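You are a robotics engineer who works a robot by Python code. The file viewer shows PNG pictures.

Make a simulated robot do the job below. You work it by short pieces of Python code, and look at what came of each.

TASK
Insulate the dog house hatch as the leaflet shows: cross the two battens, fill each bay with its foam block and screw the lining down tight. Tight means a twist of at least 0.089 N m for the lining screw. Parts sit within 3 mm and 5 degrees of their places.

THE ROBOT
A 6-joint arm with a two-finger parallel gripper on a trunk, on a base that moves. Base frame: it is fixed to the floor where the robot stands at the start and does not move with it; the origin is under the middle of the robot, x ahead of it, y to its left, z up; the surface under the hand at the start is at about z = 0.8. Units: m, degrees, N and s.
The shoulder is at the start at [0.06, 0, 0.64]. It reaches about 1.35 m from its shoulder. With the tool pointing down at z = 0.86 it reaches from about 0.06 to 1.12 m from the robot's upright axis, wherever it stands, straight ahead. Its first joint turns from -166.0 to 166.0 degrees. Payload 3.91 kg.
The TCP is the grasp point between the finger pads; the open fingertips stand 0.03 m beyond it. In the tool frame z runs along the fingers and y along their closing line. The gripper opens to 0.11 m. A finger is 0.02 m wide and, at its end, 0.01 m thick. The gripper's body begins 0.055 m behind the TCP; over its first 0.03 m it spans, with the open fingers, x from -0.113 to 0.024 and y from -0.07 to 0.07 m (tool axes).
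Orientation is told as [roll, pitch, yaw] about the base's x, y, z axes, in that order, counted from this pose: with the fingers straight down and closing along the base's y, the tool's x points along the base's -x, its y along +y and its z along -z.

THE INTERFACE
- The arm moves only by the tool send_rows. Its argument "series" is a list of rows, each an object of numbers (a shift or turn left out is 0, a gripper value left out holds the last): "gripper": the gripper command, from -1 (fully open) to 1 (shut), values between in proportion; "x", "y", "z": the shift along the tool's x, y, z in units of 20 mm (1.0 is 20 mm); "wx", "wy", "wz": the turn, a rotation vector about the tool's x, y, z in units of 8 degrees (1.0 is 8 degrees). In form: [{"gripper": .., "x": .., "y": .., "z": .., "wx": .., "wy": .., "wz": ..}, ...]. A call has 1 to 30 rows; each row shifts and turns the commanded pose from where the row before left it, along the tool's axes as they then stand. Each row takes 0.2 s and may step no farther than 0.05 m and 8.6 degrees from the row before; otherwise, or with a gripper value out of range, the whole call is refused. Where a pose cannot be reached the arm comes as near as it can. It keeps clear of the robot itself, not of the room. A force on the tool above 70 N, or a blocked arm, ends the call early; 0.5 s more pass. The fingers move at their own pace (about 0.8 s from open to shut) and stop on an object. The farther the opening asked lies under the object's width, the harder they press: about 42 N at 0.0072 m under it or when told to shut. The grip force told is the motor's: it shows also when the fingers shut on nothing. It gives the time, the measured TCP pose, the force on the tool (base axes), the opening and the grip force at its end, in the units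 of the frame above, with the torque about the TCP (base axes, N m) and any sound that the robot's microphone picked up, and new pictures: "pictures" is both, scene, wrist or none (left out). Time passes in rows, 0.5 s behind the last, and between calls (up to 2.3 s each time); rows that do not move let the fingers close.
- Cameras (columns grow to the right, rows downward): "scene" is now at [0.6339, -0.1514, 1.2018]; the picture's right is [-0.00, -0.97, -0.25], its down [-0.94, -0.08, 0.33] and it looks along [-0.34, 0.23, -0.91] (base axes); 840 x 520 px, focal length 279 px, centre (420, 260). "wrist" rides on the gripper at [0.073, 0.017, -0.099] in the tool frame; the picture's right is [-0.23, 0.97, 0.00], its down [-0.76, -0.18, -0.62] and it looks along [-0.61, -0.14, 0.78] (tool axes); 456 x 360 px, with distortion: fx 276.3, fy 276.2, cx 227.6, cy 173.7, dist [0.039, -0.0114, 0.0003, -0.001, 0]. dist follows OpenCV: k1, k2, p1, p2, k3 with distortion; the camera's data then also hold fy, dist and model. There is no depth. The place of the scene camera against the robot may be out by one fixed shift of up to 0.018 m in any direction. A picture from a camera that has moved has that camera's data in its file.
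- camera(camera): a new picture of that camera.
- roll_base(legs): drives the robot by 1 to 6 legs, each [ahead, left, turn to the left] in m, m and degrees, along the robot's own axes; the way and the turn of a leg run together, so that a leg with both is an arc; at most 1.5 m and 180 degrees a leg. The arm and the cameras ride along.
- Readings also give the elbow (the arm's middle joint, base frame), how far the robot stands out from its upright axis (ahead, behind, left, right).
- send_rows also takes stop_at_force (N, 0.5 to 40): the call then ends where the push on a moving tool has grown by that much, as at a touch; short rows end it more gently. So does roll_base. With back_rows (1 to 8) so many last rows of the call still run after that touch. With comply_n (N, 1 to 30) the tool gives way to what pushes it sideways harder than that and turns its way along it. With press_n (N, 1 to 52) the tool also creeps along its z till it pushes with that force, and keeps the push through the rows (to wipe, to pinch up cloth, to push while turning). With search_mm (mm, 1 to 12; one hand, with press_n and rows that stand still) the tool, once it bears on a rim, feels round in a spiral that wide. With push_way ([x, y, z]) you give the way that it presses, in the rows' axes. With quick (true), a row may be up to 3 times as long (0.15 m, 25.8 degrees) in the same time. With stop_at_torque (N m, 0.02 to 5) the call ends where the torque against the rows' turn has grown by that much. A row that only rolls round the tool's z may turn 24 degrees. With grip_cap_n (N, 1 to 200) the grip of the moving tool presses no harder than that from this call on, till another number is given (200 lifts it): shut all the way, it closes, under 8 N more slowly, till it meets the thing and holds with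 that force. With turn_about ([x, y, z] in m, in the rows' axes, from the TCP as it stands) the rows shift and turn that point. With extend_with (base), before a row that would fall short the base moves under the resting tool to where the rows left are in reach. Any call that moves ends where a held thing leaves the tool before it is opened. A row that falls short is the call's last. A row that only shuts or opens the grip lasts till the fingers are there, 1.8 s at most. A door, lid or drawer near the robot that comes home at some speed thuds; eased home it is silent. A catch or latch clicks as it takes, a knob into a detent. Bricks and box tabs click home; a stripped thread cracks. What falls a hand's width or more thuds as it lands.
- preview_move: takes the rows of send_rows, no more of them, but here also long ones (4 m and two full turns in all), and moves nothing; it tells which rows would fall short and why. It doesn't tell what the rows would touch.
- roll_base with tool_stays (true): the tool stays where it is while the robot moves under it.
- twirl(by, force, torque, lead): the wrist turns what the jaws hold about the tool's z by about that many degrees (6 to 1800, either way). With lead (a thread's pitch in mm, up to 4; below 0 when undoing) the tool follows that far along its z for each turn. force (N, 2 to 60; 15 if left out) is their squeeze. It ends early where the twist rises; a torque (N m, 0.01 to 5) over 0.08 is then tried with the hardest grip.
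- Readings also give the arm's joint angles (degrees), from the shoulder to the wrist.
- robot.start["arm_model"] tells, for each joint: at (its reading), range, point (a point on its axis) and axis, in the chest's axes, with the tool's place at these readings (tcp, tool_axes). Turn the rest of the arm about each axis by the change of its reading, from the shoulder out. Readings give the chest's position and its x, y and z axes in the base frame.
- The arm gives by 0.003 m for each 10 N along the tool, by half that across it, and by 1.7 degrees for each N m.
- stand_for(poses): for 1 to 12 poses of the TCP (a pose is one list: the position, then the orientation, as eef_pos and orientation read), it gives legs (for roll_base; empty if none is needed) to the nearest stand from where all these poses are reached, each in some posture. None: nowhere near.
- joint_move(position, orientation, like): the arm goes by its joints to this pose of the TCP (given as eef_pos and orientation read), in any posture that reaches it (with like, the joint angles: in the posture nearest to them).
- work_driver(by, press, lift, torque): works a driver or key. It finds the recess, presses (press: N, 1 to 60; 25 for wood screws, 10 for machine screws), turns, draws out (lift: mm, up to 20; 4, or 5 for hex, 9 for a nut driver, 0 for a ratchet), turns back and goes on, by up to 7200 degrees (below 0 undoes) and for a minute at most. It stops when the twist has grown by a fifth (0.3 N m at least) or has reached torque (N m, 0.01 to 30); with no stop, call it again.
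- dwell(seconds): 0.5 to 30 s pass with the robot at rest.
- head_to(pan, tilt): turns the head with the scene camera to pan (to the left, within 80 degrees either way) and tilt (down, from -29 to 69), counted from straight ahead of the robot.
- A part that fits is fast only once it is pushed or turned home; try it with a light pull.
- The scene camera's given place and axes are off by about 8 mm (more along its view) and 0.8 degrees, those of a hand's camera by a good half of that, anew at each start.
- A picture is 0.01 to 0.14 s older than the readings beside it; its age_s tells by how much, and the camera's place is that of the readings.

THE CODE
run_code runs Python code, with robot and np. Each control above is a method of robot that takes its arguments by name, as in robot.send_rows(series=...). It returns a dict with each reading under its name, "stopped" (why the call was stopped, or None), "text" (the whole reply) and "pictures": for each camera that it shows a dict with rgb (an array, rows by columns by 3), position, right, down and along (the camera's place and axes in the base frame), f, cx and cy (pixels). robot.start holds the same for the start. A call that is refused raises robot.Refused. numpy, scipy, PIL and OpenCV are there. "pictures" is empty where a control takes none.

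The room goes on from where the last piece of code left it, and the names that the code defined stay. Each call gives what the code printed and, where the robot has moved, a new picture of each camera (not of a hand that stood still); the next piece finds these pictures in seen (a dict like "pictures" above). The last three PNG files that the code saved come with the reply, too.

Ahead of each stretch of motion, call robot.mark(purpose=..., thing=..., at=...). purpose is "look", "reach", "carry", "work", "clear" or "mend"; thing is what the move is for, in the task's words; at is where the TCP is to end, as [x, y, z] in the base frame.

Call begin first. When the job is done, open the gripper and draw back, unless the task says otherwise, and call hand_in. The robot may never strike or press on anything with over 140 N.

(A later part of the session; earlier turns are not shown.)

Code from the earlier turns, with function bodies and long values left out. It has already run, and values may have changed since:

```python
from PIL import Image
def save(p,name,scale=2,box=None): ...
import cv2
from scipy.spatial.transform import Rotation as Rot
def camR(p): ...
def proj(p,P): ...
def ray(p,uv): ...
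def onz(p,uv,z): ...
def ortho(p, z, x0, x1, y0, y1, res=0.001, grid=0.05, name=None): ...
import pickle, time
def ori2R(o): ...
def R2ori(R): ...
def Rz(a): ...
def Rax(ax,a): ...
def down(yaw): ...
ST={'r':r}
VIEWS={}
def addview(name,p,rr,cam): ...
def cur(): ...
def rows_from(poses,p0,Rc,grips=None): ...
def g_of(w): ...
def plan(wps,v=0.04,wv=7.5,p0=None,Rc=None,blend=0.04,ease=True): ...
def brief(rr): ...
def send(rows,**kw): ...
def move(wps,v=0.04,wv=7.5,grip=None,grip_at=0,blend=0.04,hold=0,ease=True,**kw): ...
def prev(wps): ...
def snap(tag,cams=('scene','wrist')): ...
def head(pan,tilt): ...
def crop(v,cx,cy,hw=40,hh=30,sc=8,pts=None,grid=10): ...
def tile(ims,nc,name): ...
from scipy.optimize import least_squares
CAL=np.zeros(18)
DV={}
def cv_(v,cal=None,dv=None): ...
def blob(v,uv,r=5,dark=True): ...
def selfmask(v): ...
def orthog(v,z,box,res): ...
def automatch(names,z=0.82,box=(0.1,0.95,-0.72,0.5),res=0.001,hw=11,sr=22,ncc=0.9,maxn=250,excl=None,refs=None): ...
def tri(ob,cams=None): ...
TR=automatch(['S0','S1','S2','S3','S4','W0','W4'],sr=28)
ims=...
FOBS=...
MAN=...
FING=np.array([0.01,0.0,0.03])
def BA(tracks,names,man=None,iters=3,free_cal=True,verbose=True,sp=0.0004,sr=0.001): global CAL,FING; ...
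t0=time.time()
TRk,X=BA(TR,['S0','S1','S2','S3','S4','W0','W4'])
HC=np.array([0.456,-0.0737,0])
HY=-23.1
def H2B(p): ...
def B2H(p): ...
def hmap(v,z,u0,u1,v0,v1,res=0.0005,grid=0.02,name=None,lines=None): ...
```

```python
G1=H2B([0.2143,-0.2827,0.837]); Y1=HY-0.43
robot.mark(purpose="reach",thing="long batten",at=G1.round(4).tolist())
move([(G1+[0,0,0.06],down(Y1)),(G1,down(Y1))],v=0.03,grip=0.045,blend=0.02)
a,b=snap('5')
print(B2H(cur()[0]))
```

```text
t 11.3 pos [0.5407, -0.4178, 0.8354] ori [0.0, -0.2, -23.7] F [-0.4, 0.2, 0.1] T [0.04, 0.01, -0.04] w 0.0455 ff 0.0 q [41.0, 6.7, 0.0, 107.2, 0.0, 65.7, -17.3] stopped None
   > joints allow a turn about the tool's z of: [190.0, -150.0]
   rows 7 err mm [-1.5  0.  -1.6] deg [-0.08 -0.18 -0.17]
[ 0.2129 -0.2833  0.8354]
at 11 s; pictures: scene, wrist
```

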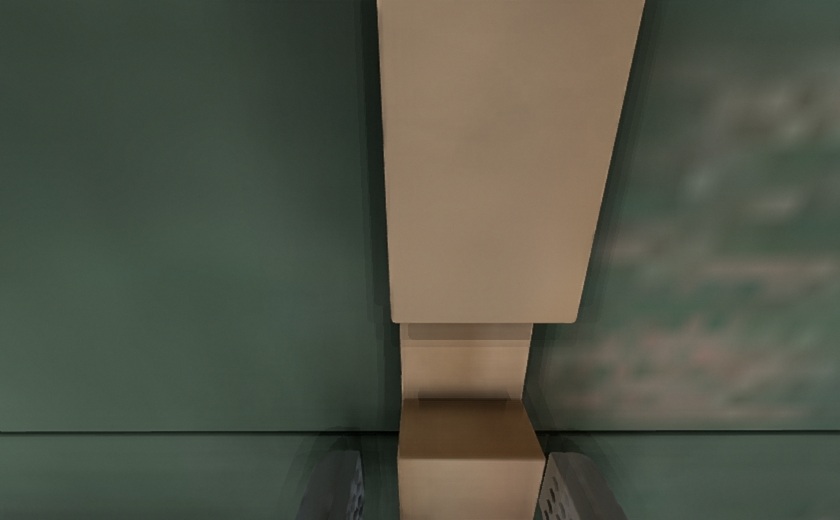

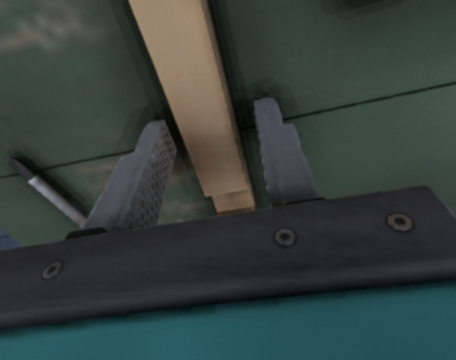

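```python
# commanded pose bookkeeping
pm,Rm=VIEWS['S4']['tp'],VIEWS['S4']['tR']
pc,Rc_=np.array([0.52,-0.415,0.99]),down(-23)
ST['cmd']=(pc+Rc_@Rm.T@(G1-pm), Rc_@Rm.T@down(Y1))
print('cmd',ST['cmd'][0],R2ori(ST['cmd'][1]),'meas',cur()[0],ST['r']['orientation'])
def apply_rows(p,R,rows):
    for w in rows:
        p=p+R@np.array([w.get('x',0),w.get('y',0),w.get('z',0)])*0.02
        R=R@Rot.from_rotvec(np.array([w.get('wx',0),w.get('wy',0),w.get('wz',0)])*8,degrees=True).as_matrix()
    return p,R
def send(rows,quiet=False,**kw):
    rr=None
    k=int(np.ceil(len(rows)/30)); m=int(np.ceil(len(rows)/k))
    for i in range(0,len(rows),m):
        rr=robot.send_rows(series=rows[i:i+m],**kw); ST['r']=rr
        ST['cmd']=apply_rows(*ST['cmd'],rows[i:i+m])
        if rr['stopped'] or any(k_ in kw for k_ in('press_n','comply_n','search_mm')): ST['cmd']=cur()
        if rr['stopped']: break
    if not quiet: brief(rr)
    return rr
def move(wps,v=0.04,wv=7.5,grip=None,grip_at=0,blend=0.04,hold=0,ease=True,pre=None,**kw):
    p0,Rc=ST['cmd']
    poses,par=plan(wps,v,wv,p0,Rc,blend,ease)
    grips=[(g_of(grip) if (grip is not None and t>=grip_at) else None) for t in par]
    rows=(pre or [])+rows_from(poses,p0,Rc,grips)+[{'x':0.0}]*hold
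    rr=send(rows,**kw)
    p,R=cur(); print('   rows',len(rows),'H',(B2H(p)*1000).round(1),'err mm(H)',np.round((p-wps[-1][0])@Rz(HY)*1000,1),'deg(H)',np.round(Rot.from_matrix(R@wps[-1][1].T).as_rotvec(degrees=True)@Rz(HY),2),'F(H)',(np.array(rr['ft_force'])@Rz(HY)).round(1))
    return rr
def prev(wps):
    p0,Rc=ST['cmd']; rr=robot.preview_move(series=rows_from([(np.array(a,float),b) for a,b in wps],p0,Rc)); print(rr['text']); return rr
def grip(w,**kw): return send([{'gripper':g_of(w)}],**kw)
tile([crop('S5',390,322,25,20,8),crop('S5',578,322,25,20,8),crop('S5',398,458,25,20,8),crop('S5',546,456,25,20,8),crop('S5',358,455,25,20,8),crop('S4',408,154,25,20,8),crop('S4',446,154,25,20,8),crop('S4',408,195,25,20,8),crop('S4',444,195,25,20,8),crop('W5',204,196,25,20,8),crop('W5',250,190,25,20,8),crop('W5',163,122,25,20,8)],4,'t.png')
print(B2H(onz(cv_('S5'),[[391,322],[577,322],[398,458],[546,458],[378,5],[643,5]],0.824))*1000)
```

```text
cmd [ 0.5432 -0.4174  0.8346] [  0.2013  -0.0974 -23.7303] meas [ 0.5407 -0.4178  0.8354] [0.0, -0.2, -23.7]
[[ 272.3073 -271.6831  824.    ]
 [ 272.1735 -294.9271  824.    ]
 [ 247.841  -271.6525  824.    ]
 [ 247.8401 -294.5584  824.    ]
 [ 304.092  -272.0105  824.    ]
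 [ 303.7905 -294.8692  824.    ]]
at 11 s; pictures: t.png
```

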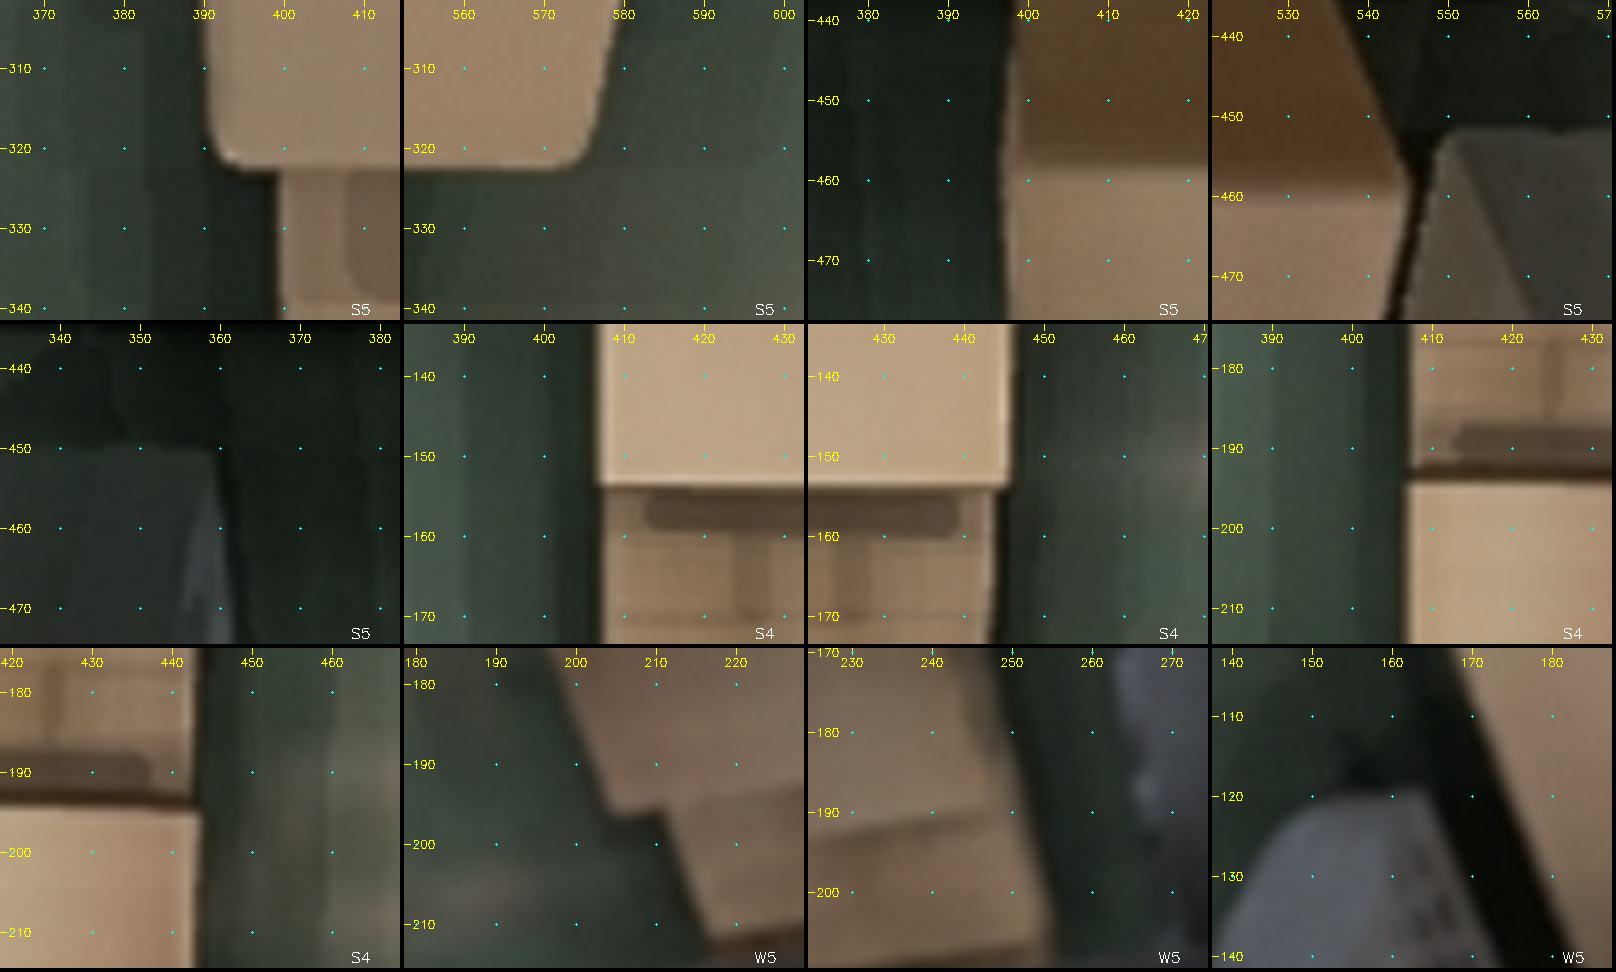

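```python
FOBS+= [('S5',-1,1,(359.2,450.2)),('S5',-1,-1,(549.3,451.6)),('W5',1,-1,(164,118.8))]
MAN['n1']={'S5':(391,322.6),'S4':(406.7,153.7)}; MAN['n2']={'S5':(575.3,322.6),'S4':(445.6,154)}
MAN['n3']={'S5':(396.3,458.5),'S4':(406.8,194)}; MAN['n4']={'S5':(545.8,459.5),'S4':(443.6,195),'W5':(204.7,196.7)}
grip(0.0)
a,b=snap('5g')
Pg,Rg=cur()
T1=H2B([0.02,-0.002,0.90])
robot.mark(purpose="carry",thing="long batten",at=H2B([0.02,-0.002,0.842]).round(4).tolist())
p0,Rc=ST['cmd']
move([(p0+[0,0,0.07],Rc),(H2B([0.06,-0.21,0.915]),down(HY+18)),(T1,down(HY+90))],blend=0.05)
a,b=snap('6')
```

```text
t 12.0 pos [0.5423, -0.4176, 0.8362] ori [0.0, -0.1, -23.7] F [0.3, 0.3, 1.0] T [-0.2, -0.46, 0.03] w 0.0231 ff 42.1 q [40.9, 6.7, 0.0, 107.2, 0.0, 65.8, -17.3] stopped None
   > mean force: [-0.1, -0.02, 0.76]
   > joints allow a turn about the tool's z of: [190.0, -150.0]
t 16.7 pos [0.4729, -0.0832, 0.9021] ori [-0.1, 0.2, 66.9] F [0.2, -0.9, -0.7] T [0.01, -0.04, 0.02] w 0.023 ff 42.4 q [11.3, -15.9, 0.0, 122.8, -0.3, 73.0, -78.2] stopped None
   > joints allow a turn about the tool's z of: [250.0, -90.0]
   rows 17 H [ 19.3  -2.1 902.1] err mm(H) [-0.7 -0.1  2.1] deg(H) [-0.2 -0.1  0. ] F(H) [ 0.5 -0.7 -0.7]
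at 17 s; pictures: scene, wrist
```

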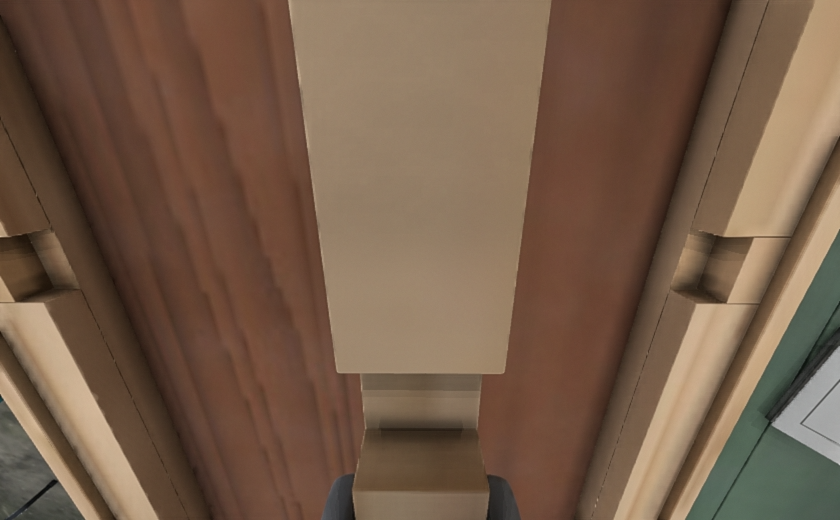

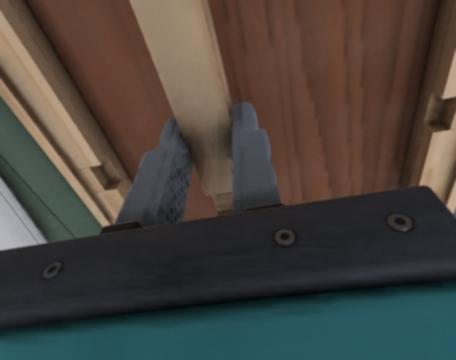

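```python
NP={'fa':(0.1195,0.0575),'fb':(0.1195,0.0325),'fc':(0.130,0.0575),'fd':(0.130,0.0325),'na':(-0.1195,0.0575),'nb':(-0.1195,0.0325)}
ims=[]
for n_ in ('S6','S0','S1','S3','S2','W6','W0'):
    for uu in (0.125,-0.125):
        c=cv_(n_); uv=proj(c,H2B([uu,0.045,0.83]))[0]; H_,W_=c['rgb'].shape[:2]
        if 0<uv[0]<W_+20 and 0<uv[1]<H_:
            pts=proj(c,H2B([[a_,b_,0.83] for a_,b_ in NP.values()]))
            if n_=='S6': ims.append(crop(n_,*uv,60,50,4,pts))
            else: ims.append(crop(n_,*uv,30,25,8,pts))
tile(ims,3,'t.png')
```

```text
at 17 s; pictures: t.png
```

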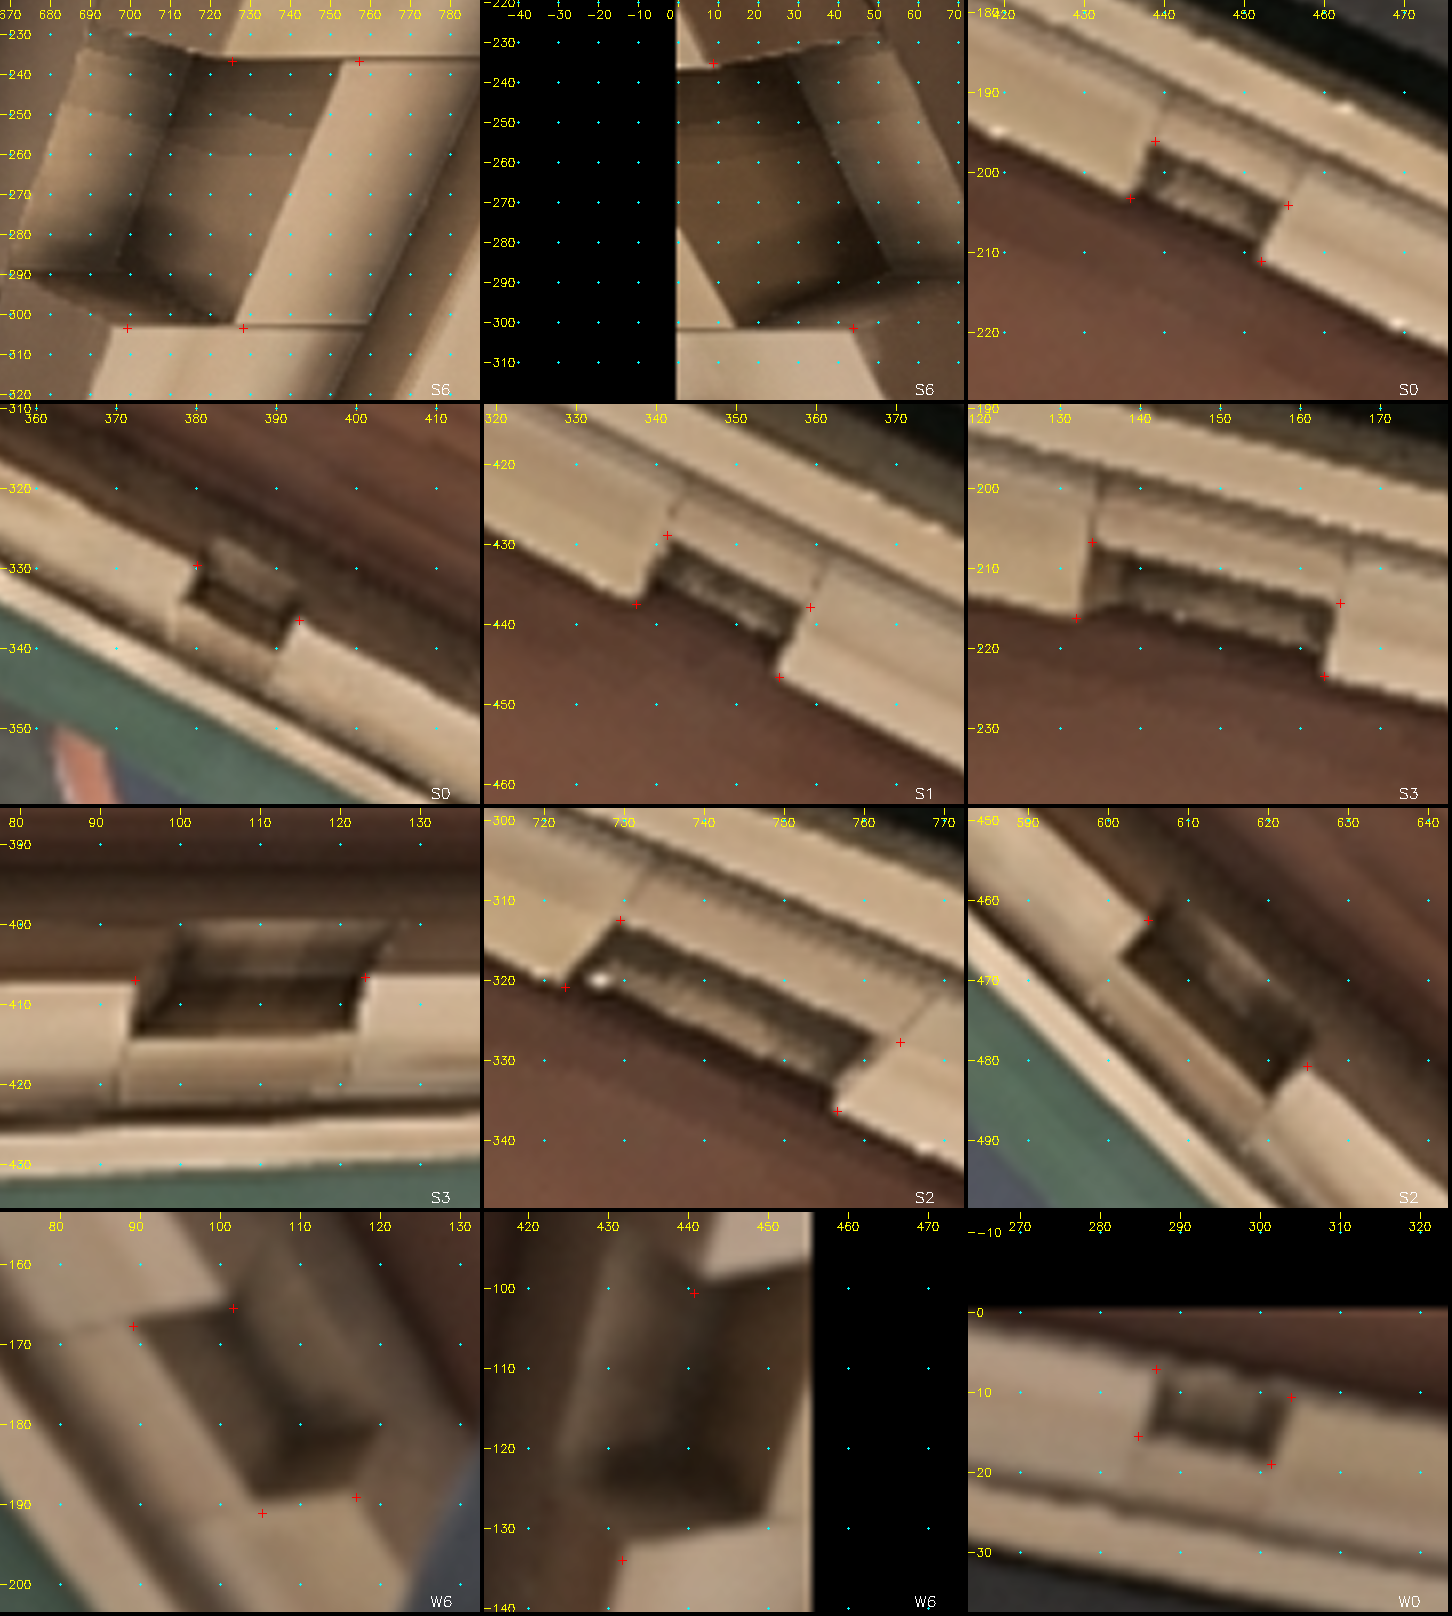

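```python
MAN['fa']={'S6':(723,235.6),'S0':(435.9,203.2),'S1':(337.7,437.2),'S3':(132.5,216.2),'S2':(722.6,320.5),'W6':(116.8,187.8)}
MAN['fb']={'S6':(695.7,302.5),'S0':(452,211),'S1':(355.2,446),'S3':(163,223.8),'S2':(756,336),'W6':(101.3,164.6)}
MAN['fc']={'S6':(753.3,235.8),'S0':(438.9,196.4),'S1':(341.4,429.2),'S3':(134.3,207.3),'S2':(729.3,312.6),'W6':(104.5,189.8)}
MAN['fd']={'S6':(726,302.4),'S0':(455,204),'S1':(359,438.2),'S3':(164.5,214.8),'S2':(762.6,327),'W6':(89,167.3)}
MAN['na']={'S6':(9.5,236),'S0':(380.6,329.3),'S3':(94.3,407),'S2':(605.3,462.3),'W6':(432,132.3)}
MAN['nb']={'S6':(43.7,301.8),'S0':(393,336.3),'S3':(123.2,406.4),'S2':(625,480.3),'W6':(441.3,99.3)}
MAN['nd']={'S6':(14.5,301.5),'S3':(121.8,413.4)}
NAMES=['S0','S1','S2','S3','S4','W0','W4','S5','W5','S6','W6']
TRk,X=BA(TRk,NAMES,iters=2)
for k,o in MAN.items():
    P=tri(o); print(k,(B2H(P)*1000).round(1),{n:(proj(cv_(n),P)[0]-u).round(1).tolist() for n,u in o.items()})
tile([crop('S6',336,372,25,20,8),crop('S6',506,372,25,20,8),crop('S6',354,488,25,20,8),crop('S6',488,488,25,20,8),crop('S6',289,20,25,20,8),crop('S6',550,20,25,20,8),crop('W6',204,196,25,20,8),crop('W6',135,15,25,20,8)],4,'t.png')
save(VIEWS['S5g'],'s.png',1)
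```

```text
tracks 439 median px 0.16
cal mm/mrad [ 0.6  8.9  3.1 -0.  -6.4 -8.4  0.1  0.1 -3.1  3.3  7.1 -0.8  4.3  1.7  5.9  8.   2.5  2.8]
sd [0.9 0.9 0.8 0.4 0.8 0.5 0.9 0.5 4.8 0.4 0.4 4.8 2.  1.5 1.2 0.3 0.5 0.6]
fing [0.0093 0.0007 0.03  ] fe [[-0.1, -1.6], [-0.5, -0.5], [-0.7, -0.4], [-0.3, -0.7], [0.8, 0.6], [1.0, -0.0], [1.7, 0.5], [-0.5, 0.9], [0.1, 0.1], [1.3, 1.7], [-0.1, 1.6], [-2.8, -2.1]]
S0 [ 0.  -0.4 -0.1  0.8 -0.2 -0. ]; S1 [-0.1  0.   0.2 -0.  -0.5  0.8]; S2 [-0.1  0.1 -0.2 -0.4 -0.2  0. ]; S3 [ 0.2 -0.1 -0.1 -0.6  0.4 -0. ]; S4 [ 0.1 -0.  -0.1 -0.1  0.2  0.1]; W0 [-0.2 -0.2  0.1 -0.6  0.6  0. ]; W4 [ 0.   0.2  0.1  0.2 -0.3 -0.2]; S5 [0.4 0.  0.3 0.  0.  0.1]; W5 [-0.4 -0.1 -0.2 -0.   0.3 -0.2]; S6 [-0.1 -0.2  0.  -0.1  0.2 -0.9]; W6 [ 0.1  0.7 -0.1  0.8 -0.   0.3]; 
hFR [ 130.7 -180.8  829.7] {'S0': [0.1, 0.1], 'S3': [-0.2, -0.1], 'S4': [0.1, 0.1]}
hFL [130.4 180.2 831.8] {'S0': [0.1, -0.1], 'W0': [0.1, -0.1], 'S1': [-0.1, 0.1], 'S2': [0.1, -0.0]}
hNL [-129.1  179.6  832.9] {'S0': [-0.0, 0.0], 'S2': [0.0, -0.0]}
hNR [-131.6 -181.1  829.1] {'S0': [-0.0, 0.0], 'S3': [-0.0, -0.0]}
n1 [ 270.9 -271.3  822.5] {'S5': [-0.4, -0.0], 'S4': [0.1, 0.0]}
n2 [ 270.9 -295.7  822.7] {'S5': [0.1, -0.1], 'S4': [-0.0, 0.0]}
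n3 [ 246.1 -271.1  823.4] {'S5': [-0.1, -0.0], 'S4': [0.0, 0.0]}
n4 [ 245.7 -295.2  823.3] {'S5': [0.3, 0.2], 'S4': [-0.2, -0.1], 'W5': [-0.2, -0.0]}
fa [119.3  57.1 829.5] {'S6': [-0.9, 0.1], 'S0': [0.0, -0.1], 'S1': [0.0, 0.0], 'S3': [-0.1, 0.0], 'S2': [-0.1, 0.0], 'W6': [-0.2, 0.1]}
fb [119.2  32.4 829.6] {'S6': [0.9, -0.7], 'S0': [0.0, 0.0], 'S1': [0.1, 0.4], 'S3': [-0.0, -0.3], 'S2': [-0.1, 0.1], 'W6': [0.1, -0.1]}
fc [129.4  57.  829.8] {'S6': [0.1, 0.6], 'S0': [0.0, 0.0], 'S1': [0.1, -0.2], 'S3': [0.0, -0.2], 'S2': [0.0, 0.1], 'W6': [0.5, 0.3]}
fd [129.4  32.6 830. ] {'S6': [0.4, -0.6], 'S0': [0.0, 0.2], 'S1': [-0.2, -0.3], 'S3': [-0.0, -0.2], 'S2': [0.7, 0.6], 'W6': [0.1, 0.1]}
na [-119.1   56.9  829.9] {'S6': [0.2, 0.0], 'S0': [-0.2, 0.2], 'S3': [0.5, -0.3], 'S2': [0.1, -0.1], 'W6': [0.0, 0.2]}
nb [-119.1   32.1  830.2] {'S6': [-0.2, -0.1], 'S0': [-0.0, 0.0], 'S3': [0.0, -0.1], 'S2': [0.0, 0.1], 'W6': [-0.1, 0.0]}
nd [-129.8   32.1  830.1] {'S6': [0.4, 0.0], 'S3': [-0.1, 0.1]}
at 17 s; pictures: t.png, s.png
```

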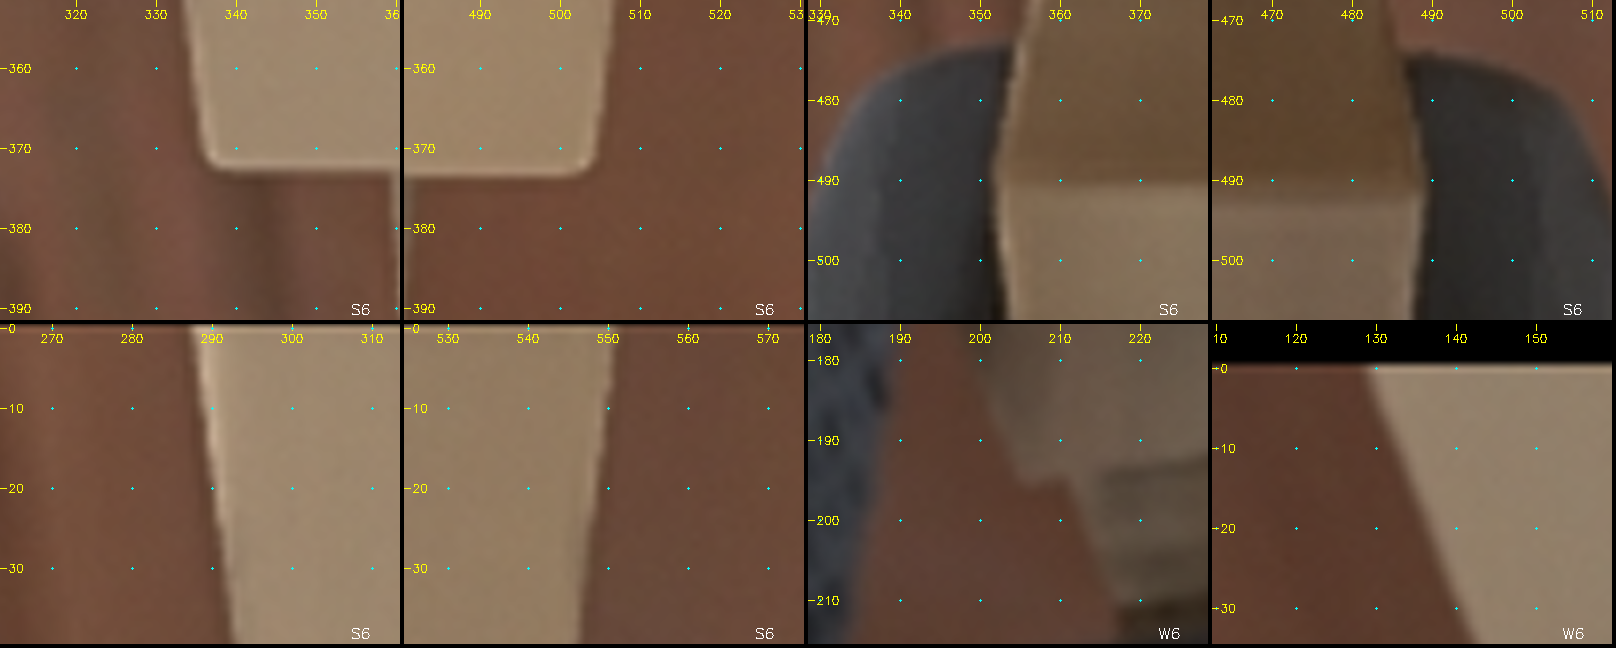

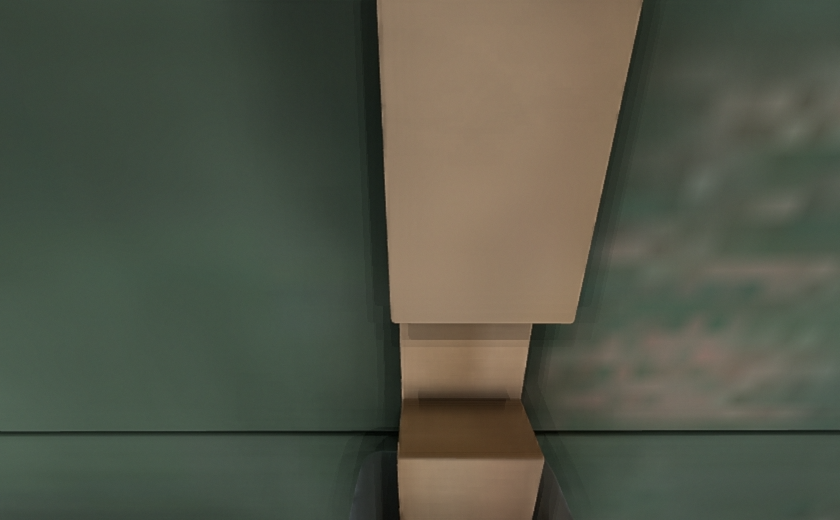

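```python
for n_ in ('W0','W4','W5','W5g','W6'):
    v=VIEWS[n_]; print(n_,(v['tR'].T@(v['position']-v['tp'])*1000).round(2),Rot.from_matrix(v['tR'].T@camR(v).T).as_rotvec(degrees=True).round(2))
WT=np.mean([VIEWS[n]['tR'].T@(VIEWS[n]['position']-VIEWS[n]['tp']) for n in ('W0','W4','W5g')],0)
WR=Rot.from_matrix([VIEWS[n]['tR'].T@camR(VIEWS[n]).T for n in ('W0','W4','W5g')]).mean().as_matrix()
def tool_from_wrist(p):
    U,_,Vt=np.linalg.svd(camR(p).T@WR.T); R=U@Vt; return p['position']-R@WT,R
for t in ('0','4','5','5g','6'):
    tp,tR=tool_from_wrist(VIEWS['W'+t])
    for c in 'SW': VIEWS[c+t]['tp']=tp; VIEWS[c+t]['tR']=tR
    print(t,(B2H(tp)*1000).round(1),R2ori(Rz(-HY)@tR).round(2))
def snap(tag):
    pw=robot.camera(camera='wrist')['pictures']['wrist']; ps=robot.camera(camera='scene')['pictures']['scene']
    tp,tR=tool_from_wrist(pw); out=[]
    for c,p in (('scene',ps),('wrist',pw)):
        d=addview(c[0].upper()+tag,p,ST['r'],c); d['tp']=tp; d['tR']=tR; out.append(d)
    ST['meas']=(tp,tR)
    print('snap',tag,'H',(B2H(tp)*1000).round(1),'ori(H)',R2ori(Rz(-HY)@tR).round(2),'meas-cmd',((tp-ST['cmd'][0])@Rz(HY)*1000).round(1),(Rot.from_matrix(tR@ST['cmd'][1].T).as_rotvec(degrees=True)@Rz(HY)).round(2))
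    return out
TRk,X=BA(TRk,NAMES,iters=1,sp=0.0003)
for k,o in MAN.items():
    P=tri(o); print(k,(B2H(P)*1000).round(1),end=' ')
print()
def intool(v,P): v=VIEWS[v]; return (np.asarray(P)-v['tp'])@v['tR']
print('tool coords at grasp',[(intool('S5g',tri(MAN[k]))*1000).round(1) for k in('n1','n2','n3','n4')])
zt=VIEWS['S6']['tp'][2]-(VIEWS['S5g']['tp'][2]-0.8238)
Q=onz(cv_('S6'),[[335.7,372.6],[504.3,373.6],[352.2,490.3],[489,492.6],[289.5,10],[550,10]],zt)
print((B2H(Q)*1000).round(1)); print((intool('S6',Q)*1000).round(1))
Q=onz(cv_('W6'),[[205,196],[132.8,8],[140.3,26]],zt); print((B2H(Q)*1000).round(1))
```

```text
W0 [ 72.7  17.  -98.9] [-27.4  -34.37  98.81]
W4 [ 72.56  16.52 -98.33] [-27.44 -34.31  98.72]
W5 [ 71.08  17.9  -98.55] [-27.34 -34.54  98.63]
W5g [ 71.56  16.13 -99.03] [-27.42 -34.64  98.75]
W6 [ 74.83  17.2  -98.67] [-27.31 -34.6   98.72]
0 [ 142.5  -55.3 1188.5] [ 0.05  0.05 23.07]
4 [ 192.  -288.9  992. ] [-0.13  0.16  0.38]
5 [ 214.2 -282.1  835.2] [-0.14 -0.2  -0.52]
5g [ 215.2 -283.2  836.7] [-0.12 -0.21 -0.65]
6 [ 18.9  -4.6 902.1] [-0.27  0.18 89.98]
tracks 439 median px 0.16
cal mm/mrad [ 1.2  8.   3.9 -0.4 -6.3 -8.1  0.3  0.8 -1.4  3.7  6.5  0.7  5.3  1.5  7.4  8.4  1.7  3.1]
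sd [0.9 0.9 0.8 0.3 0.6 0.4 0.7 0.5 4.8 0.3 0.3 4.7 1.8 1.5 1.1 0.3 0.5 0.6]
fing [0.0096 0.0006 0.03  ] fe [[1.7, -0.5], [-0.1, 0.1], [-1.2, 2.1], [0.7, 0.1], [0.3, -0.2], [0.2, -0.7], [0.9, -0.2], [-0.7, 1.2], [0.5, -0.4], [-1.2, -0.7], [-1.3, -0.5], [-0.7, -0.0]]
S0 [-0.  -0.5 -0.2  0.6 -0.1 -0. ]; S1 [-0.1  0.   0.1  0.3 -0.2  1. ]; S2 [-0.2  0.1 -0.3 -0.7  0.3  0.1]; S3 [ 0.2 -0.1 -0.  -0.6 -0.1  0.4]; S4 [ 0.  -0.1  0.1 -0.4  0.5  0.3]; W0 [-0.2 -0.1  0.1 -0.7  0.9  0. ]; W4 [ 0.1  0.1  0.1  0.  -0.7 -0. ]; S5 [ 0.2 -0.1  0.2 -0.   0.   0.1]; W5 [-0.3 -0.1 -0.1 -0.1  0.4 -0.3]; S6 [ 0.2  0.3  0.1  0.2 -0.1 -0.8]; W6 [ 0.1  0.5 -0.1  1.  -0.1  0.1]; 
hFR [ 130.8 -180.7  829.6] hFL [130.  180.3 830.9] hNL [-129.8  179.5  831.9] hNR [-131.6 -181.4  828.8] n1 [ 270.9 -270.8  821.8] n2 [ 270.9 -295.3  822. ] n3 [ 246.1 -270.7  822.7] n4 [ 245.7 -294.8  822.6] fa [119.   57.1 828.9] fb [118.9  32.3 829.1] fc [129.1  56.9 829.2] fd [129.2  32.5 829.5] na [-119.6   56.6  829.2] nb [-119.5   31.8  829.5] nd [-130.1   31.8  829.5] 
tool coords at grasp [array([-55.5,  13. ,  15. ]), array([-55.8, -11.4,  14.9]), array([-30.7,  12.8,  14.1]), array([-30.6, -11.2,  14.1])]
[[  7.3  54.2 889.2]
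 [ 30.1  54.2 889.2]
 [  7.4  29.7 889.2]
 [ 30.2  29.3 889.2]
 [  7.4  93.6 889.2]
 [ 29.9  93.5 889.2]]
[[-58.9  11.8  12.6]
 [-58.9 -11.1  12.7]
 [-34.4  11.6  12.7]
 [-34.  -11.2  12.8]
 [-98.2  11.7  12.5]
 [-98.2 -10.8  12.6]]
[[ 30.6  27.6 889.2]
 [ 30.6 -63.  889.2]
 [ 30.4 -57.4 889.2]]
at 17 s; pictures: none, as the robot has not moved
```

```python
for t in ('4','5','5g','6'):
    w=VIEWS['W'+t]; s_=VIEWS['S'+t]
    print(t,(w['tR'].T@(s_['position']-w['tp'])*1000).round(2),Rot.from_matrix(w['tR'].T@camR(s_).T).as_rotvec(degrees=True).round(2),s_['head'])
rr=robot.dwell(seconds=0.5); ST['r']=rr; brief(rr); print(B2H(cur()[0])*1000, rr['chest position'],rr['chest axes'],rr['robot x, y, heading'])
a,b=snap('6b')
print(b['position'],VIEWS['W6']['position'],a['position'],VIEWS['S6']['position'])
```

```text
4 [-67.57  -0.26 -10.51] [-15.6   15.75 -89.03] [-0.1, 20.1]
5 [-67.92  -1.03 -10.71] [-15.8   15.77 -88.92] [-0.1, 20.1]
5g [-66.9    0.89  -9.6 ] [-15.82  15.82 -89.05] [-0.1, 20.1]
6 [-70.07  -0.23  -9.93] [-15.81  15.77 -89.05] [-0.1, 20.1]
t 17.2 pos [0.4727, -0.0828, 0.9018] ori [-0.2, 0.2, 66.9] F [0.4, -0.8, -1.2] T [-0.03, -0.01, 0.0] w 0.023 ff 41.9 q [11.3, -16.0, 0.0, 122.8, -0.3, 72.9, -78.1] stopped None
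   > mean force: [0.13, -0.2, -0.72]
[ 18.9313  -1.8183 901.8   ] [0.0611, 0.0001, 0.6386] [[1.0, 0.0, -0.0017], [0.0, 1.0, 0.0001], [0.0017, -0.0001, 1.0]] [-0.0001, -0.0007, 0.0]
snap 6b H [ 18.7  -4.3 901.9] ori(H) [-0.28  0.19 89.98] meas-cmd [-1.3 -2.3  1.9] [-0.19 -0.28 -0.02]
[ 0.4276 -0.1445  1.0008] [ 0.4277 -0.1449  1.001 ] [ 0.4991 -0.0206  0.9116] [ 0.4993 -0.021   0.9118]
at 17 s; pictures: scene, wrist
```

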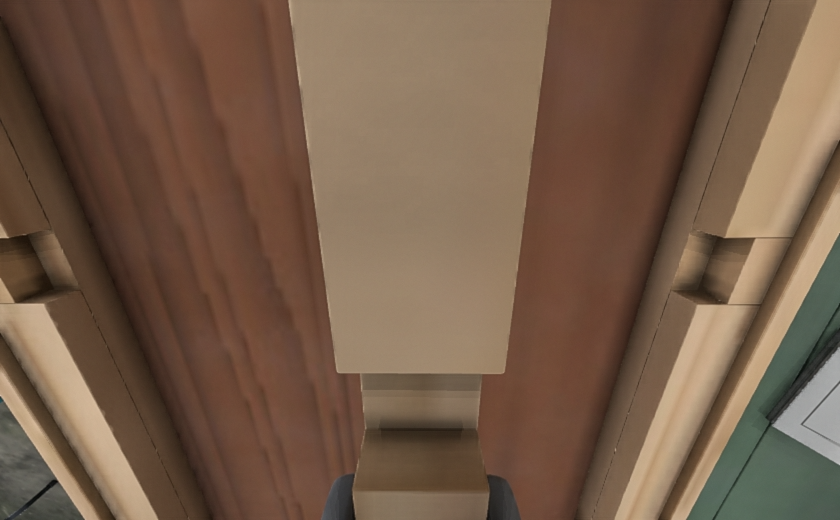

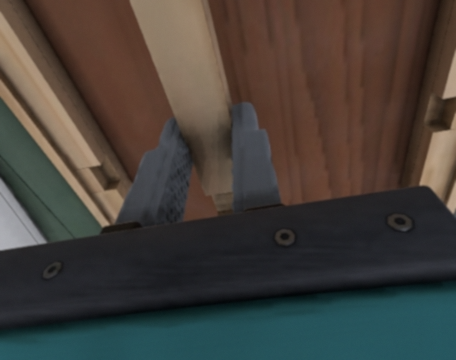

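```python
ORI={'0':[0.05,0,0],'4':[-0.2,0.1,-22.8],'5':[0,-0.15,-23.7],'5g':[0,-0.1,-23.7],'6':[-0.15,0.2,66.9],'6b':[-0.2,0.2,66.9]}
for t,o in ORI.items():
    tR=ori2R(o); tp=np.array([0.566,-0.1809,1.1883]) if t=='0' else VIEWS['S'+t]['position']-tR@np.array([-0.0675,0.0001,-0.0099])
    for c in 'SW': VIEWS[c+t]['tp']=tp; VIEWS[c+t]['tR']=tR
    print(t,(B2H(tp)*1000).round(1),(tR.T@(VIEWS['W'+t]['position']-tp)*1000).round(1))
WT=np.array([0.0728,0.0169,-0.0987]); WR=Rot.from_matrix([VIEWS['W'+t]['tR'].T@camR(VIEWS['W'+t]).T for t in ('0','4','5','5g','6')]).mean().as_matrix()
def fixw(v):
    v['position']=v['tp']+v['tR']@WT; v['right'],v['down'],v['along']=(v['tR']@WR).T
for t in ORI: fixw(VIEWS['W'+t])
def snap(tag,settle=0.5):
    if settle: ST['r']=robot.dwell(seconds=settle)
    pw=robot.camera(camera='wrist')['pictures']['wrist']; ps=robot.camera(camera='scene')['pictures']['scene']
    out=[addview(c[0].upper()+tag,p,ST['r'],c) for c,p in (('scene',ps),('wrist',pw))]; fixw(out[1]); tp,tR=cur()
    print('snap',tag,'H',(B2H(tp)*1000).round(1),'ori(H)',R2ori(Rz(-HY)@tR).round(2),'meas-cmd',((tp-ST['cmd'][0])@Rz(HY)*1000).round(1),(Rot.from_matrix(tR@ST['cmd'][1].T).as_rotvec(degrees=True)@Rz(HY)).round(2),'Fm(H)',(np.array(ST['r'].get('mean force',ST['r']['ft_force']))@Rz(HY)).round(2),'w',ST['r']['gripper_width'])
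    return out
TRk,X=BA(TRk,NAMES,iters=1,sp=0.0004)
for k,o in MAN.items():
    P=tri(o); print(k,(B2H(P)*1000).round(1),end=' ')
print()
print('tool coords at grasp',[(intool('S5g',tri(MAN[k]))*1000).round(1) for k in('n1','n2','n3','n4')])
P4=tri({'S6':(489,492.6),'W6':(205,196)}); print('n4 now',B2H(P4)*1000,intool('S6',P4)*1000)
zt=P4[2]
Q=onz(cv_('S6'),[[335.7,372.6],[504.3,373.6],[352.2,490.3],[489,492.6],[289.5,10],[550,10]],zt)
print((B2H(Q)*1000).round(1)); print((intool('S6',Q)*1000).round(1))
Q=onz(cv_('W6'),[[205,196],[132.8,8],[140.3,26]],zt); print((B2H(Q)*1000).round(1))
tile([hmap('S0',0.8297,-0.01,0.05,0.15,0.21,0.0001,0.01),hmap('S2',0.8297,-0.01,0.05,0.15,0.21,0.0001,0.01),hmap('S0',0.8297,-0.01,0.05,-0.21,-0.15,0.0001,0.01),hmap('S3',0.8297,-0.01,0.05,-0.21,-0.15,0.0001,0.01),hmap('S1',0.8297,-0.01,0.05,0.15,0.21,0.0001,0.01),hmap('S4',0.8297,-0.01,0.05,-0.21,-0.15,0.0001,0.01)],3,'t.png')
```

```text
0 [ 143.2  -55.4 1188.3] [ 72.8  17.  -99. ]
4 [ 192.1 -289.2  992.5] [ 72.3  16.6 -98.3]
5 [ 214.5 -283.1  836.1] [ 72.8  17.7 -97.8]
5g [ 214.6 -282.4  836.5] [ 71.8  16.1 -98.7]
6 [ 19.3  -2.1 902.1] [ 74.9  17.1 -98.6]
6b [ 18.9  -1.8 901.9] [ 74.8  16.9 -98.7]
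tracks 439 median px 0.15
cal mm/mrad [ 0.9  9.6  3.1  0.2 -6.6 -8.3 -0.4  0.2 -1.3  3.1  7.2  1.3  2.3  1.6  5.1  8.4  2.7  2.6]
sd [0.9 0.9 0.8 0.4 0.8 0.5 0.9 0.5 4.8 0.4 0.4 4.8 2.  1.5 1.2 0.3 0.5 0.6]
fing [0.0095 0.0007 0.03  ] fe [[0.7, -0.5], [-0.8, 0.7], [-0.3, -0.4], [-0.3, -0.5], [0.4, 0.2], [-0.1, -0.5], [1.3, 0.1], [-0.5, 1.3], [-0.3, -0.2], [-0.3, 0.2], [1.0, 0.3], [-0.7, 0.3]]
S0 [ 0.  -0.3  0.1  0.9 -0.  -0.1]; S1 [-0.1  0.2  0.1 -0.  -0.5  0.6]; S2 [-0.   0.2 -0.1 -0.3 -0.  -0.2]; S3 [ 0.2 -0.   0.  -0.5  0.6  0. ]; S4 [-0.1 -0.1 -0.4 -0.1  0.2 -0. ]; W0 [-0.1 -0.1  0.3 -0.4  0.2 -0.2]; W4 [ 0.1  0.2 -0.   0.3 -0.4 -0. ]; S5 [0.2 0.1 0.4 0.  0.1 0.1]; W5 [-0.2  0.2 -0.3  0.3  0.3  0. ]; S6 [-0.1 -0.2 -0.1 -0.   0.2 -0.4]; W6 [ 0.1 -0.2 -0.2 -0.2 -0.  -0.1]; 
hFR [ 130.7 -180.5  829.2] hFL [130.4 181.2 831.2] hNL [-129.2  180.5  833.1] hNR [-132.  -180.7  828.9] n1 [ 271.2 -271.3  822.7] n2 [ 271.2 -295.7  822.9] n3 [ 246.5 -271.2  823.6] n4 [ 246.1 -295.3  823.5] fa [119.3  57.9 829.2] fb [119.2  33.1 829.4] fc [129.4  57.7 829.5] fd [129.5  33.3 829.8] na [-119.1   57.7  830.2] nb [-119.1   32.9  830.5] nd [-129.9   32.9  830.2] 
tool coords at grasp [array([-56.5,  11.7,  13.9]), array([-56.7, -12.7,  13.7]), array([-31.8,  11.6,  12.9]), array([-31.6, -12.5,  13.1])]
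n4 now [ 30.8916  29.2586 889.2851] [-31.3747 -11.5801  12.7718]
[[  7.3  54.7 889.3]
 [ 30.5  54.7 889.3]
 [  7.5  29.8 889.3]
 [ 30.6  29.4 889.3]
 [  7.5  94.7 889.3]
 [ 30.3  94.7 889.3]]
[[-56.8  12.   12.6]
 [-56.8 -11.2  12.7]
 [-31.9  11.8  12.7]
 [-31.5 -11.3  12.8]
 [-96.8  11.8  12.5]
 [-96.8 -11.   12.5]]
[[ 31.2  29.3 889.3]
 [ 31.1 -61.5 889.3]
 [ 30.9 -55.9 889.3]]
at 17 s; pictures: t.png
```

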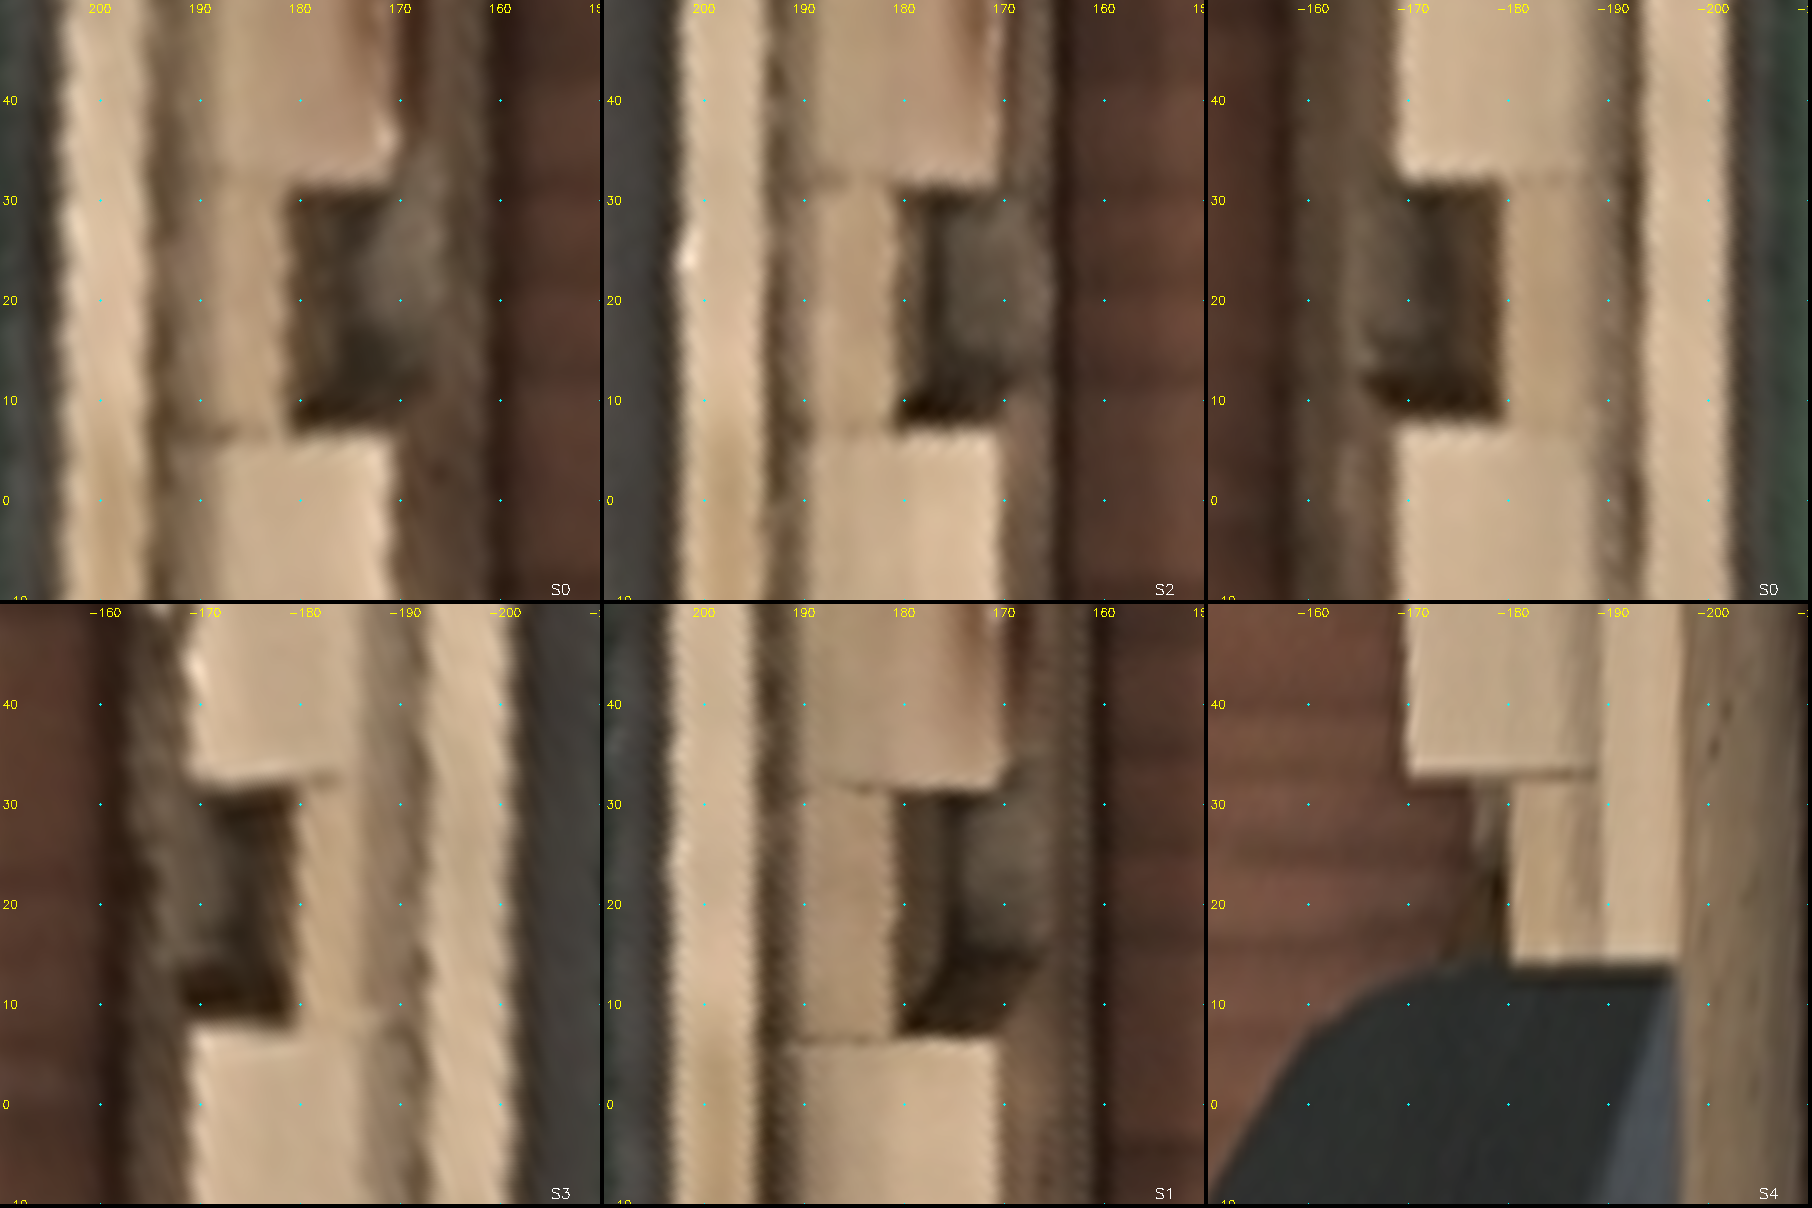

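```python
RT=Rz(HY)@Rax([1,0,0],0.15)@down(90.1)
move([(H2B([0.0208,0.0009,0.871]),RT)],v=0.02)
a,b=snap('7')
def relmeas(tag,zt_off=0.0128):
    v=VIEWS['S'+tag]; return v
print((B2H(onz(cv_('S7'),[[335.7,372.6],[504.3,373.6],[352.2,490.3],[489,492.6]],cur()[0][2]-0.0128))*1000).round(1))
tile([hmap('S7',0.8297,0.10,0.15,0.02,0.07,0.0001,0.01),hmap('W7',0.8297,0.10,0.15,0.02,0.07,0.0001,0.01),hmap('S7',0.8297,-0.15,-0.10,0.02,0.07,0.0001,0.01)],3,'t.png')
```

```text
t 18.2 pos [0.4741, -0.0798, 0.8717] ori [-0.2, -0.2, 67.0] F [-0.9, -1.1, -1.0] T [0.0, -0.03, -0.03] w 0.023 ff 42.1 q [11.1, -15.2, 0.0, 125.4, 0.2, 69.5, -78.0] stopped None
   > joints allow a turn about the tool's z of: [250.0, -90.0]
   rows 3 H [ 19.    1.5 871.7] err mm(H) [-1.8  0.6  0.7] deg(H) [ 0.05 -0.2  -0.  ] F(H) [-0.4 -1.4 -1. ]
snap 7 H [ 19.1   1.5 872. ] ori(H) [-0.2 -0.2 90.1] meas-cmd [-1.7  0.6  1. ] [ 0.05 -0.2  -0.  ] Fm(H) [-0.04 -0.08 -0.6 ] w 0.023
[[  6.7  58.2 859.2]
 [ 30.2  58.2 859.2]
 [  6.9  33.2 859.2]
 [ 30.2  32.9 859.2]]
at 19 s; pictures: scene, wrist, t.png
```

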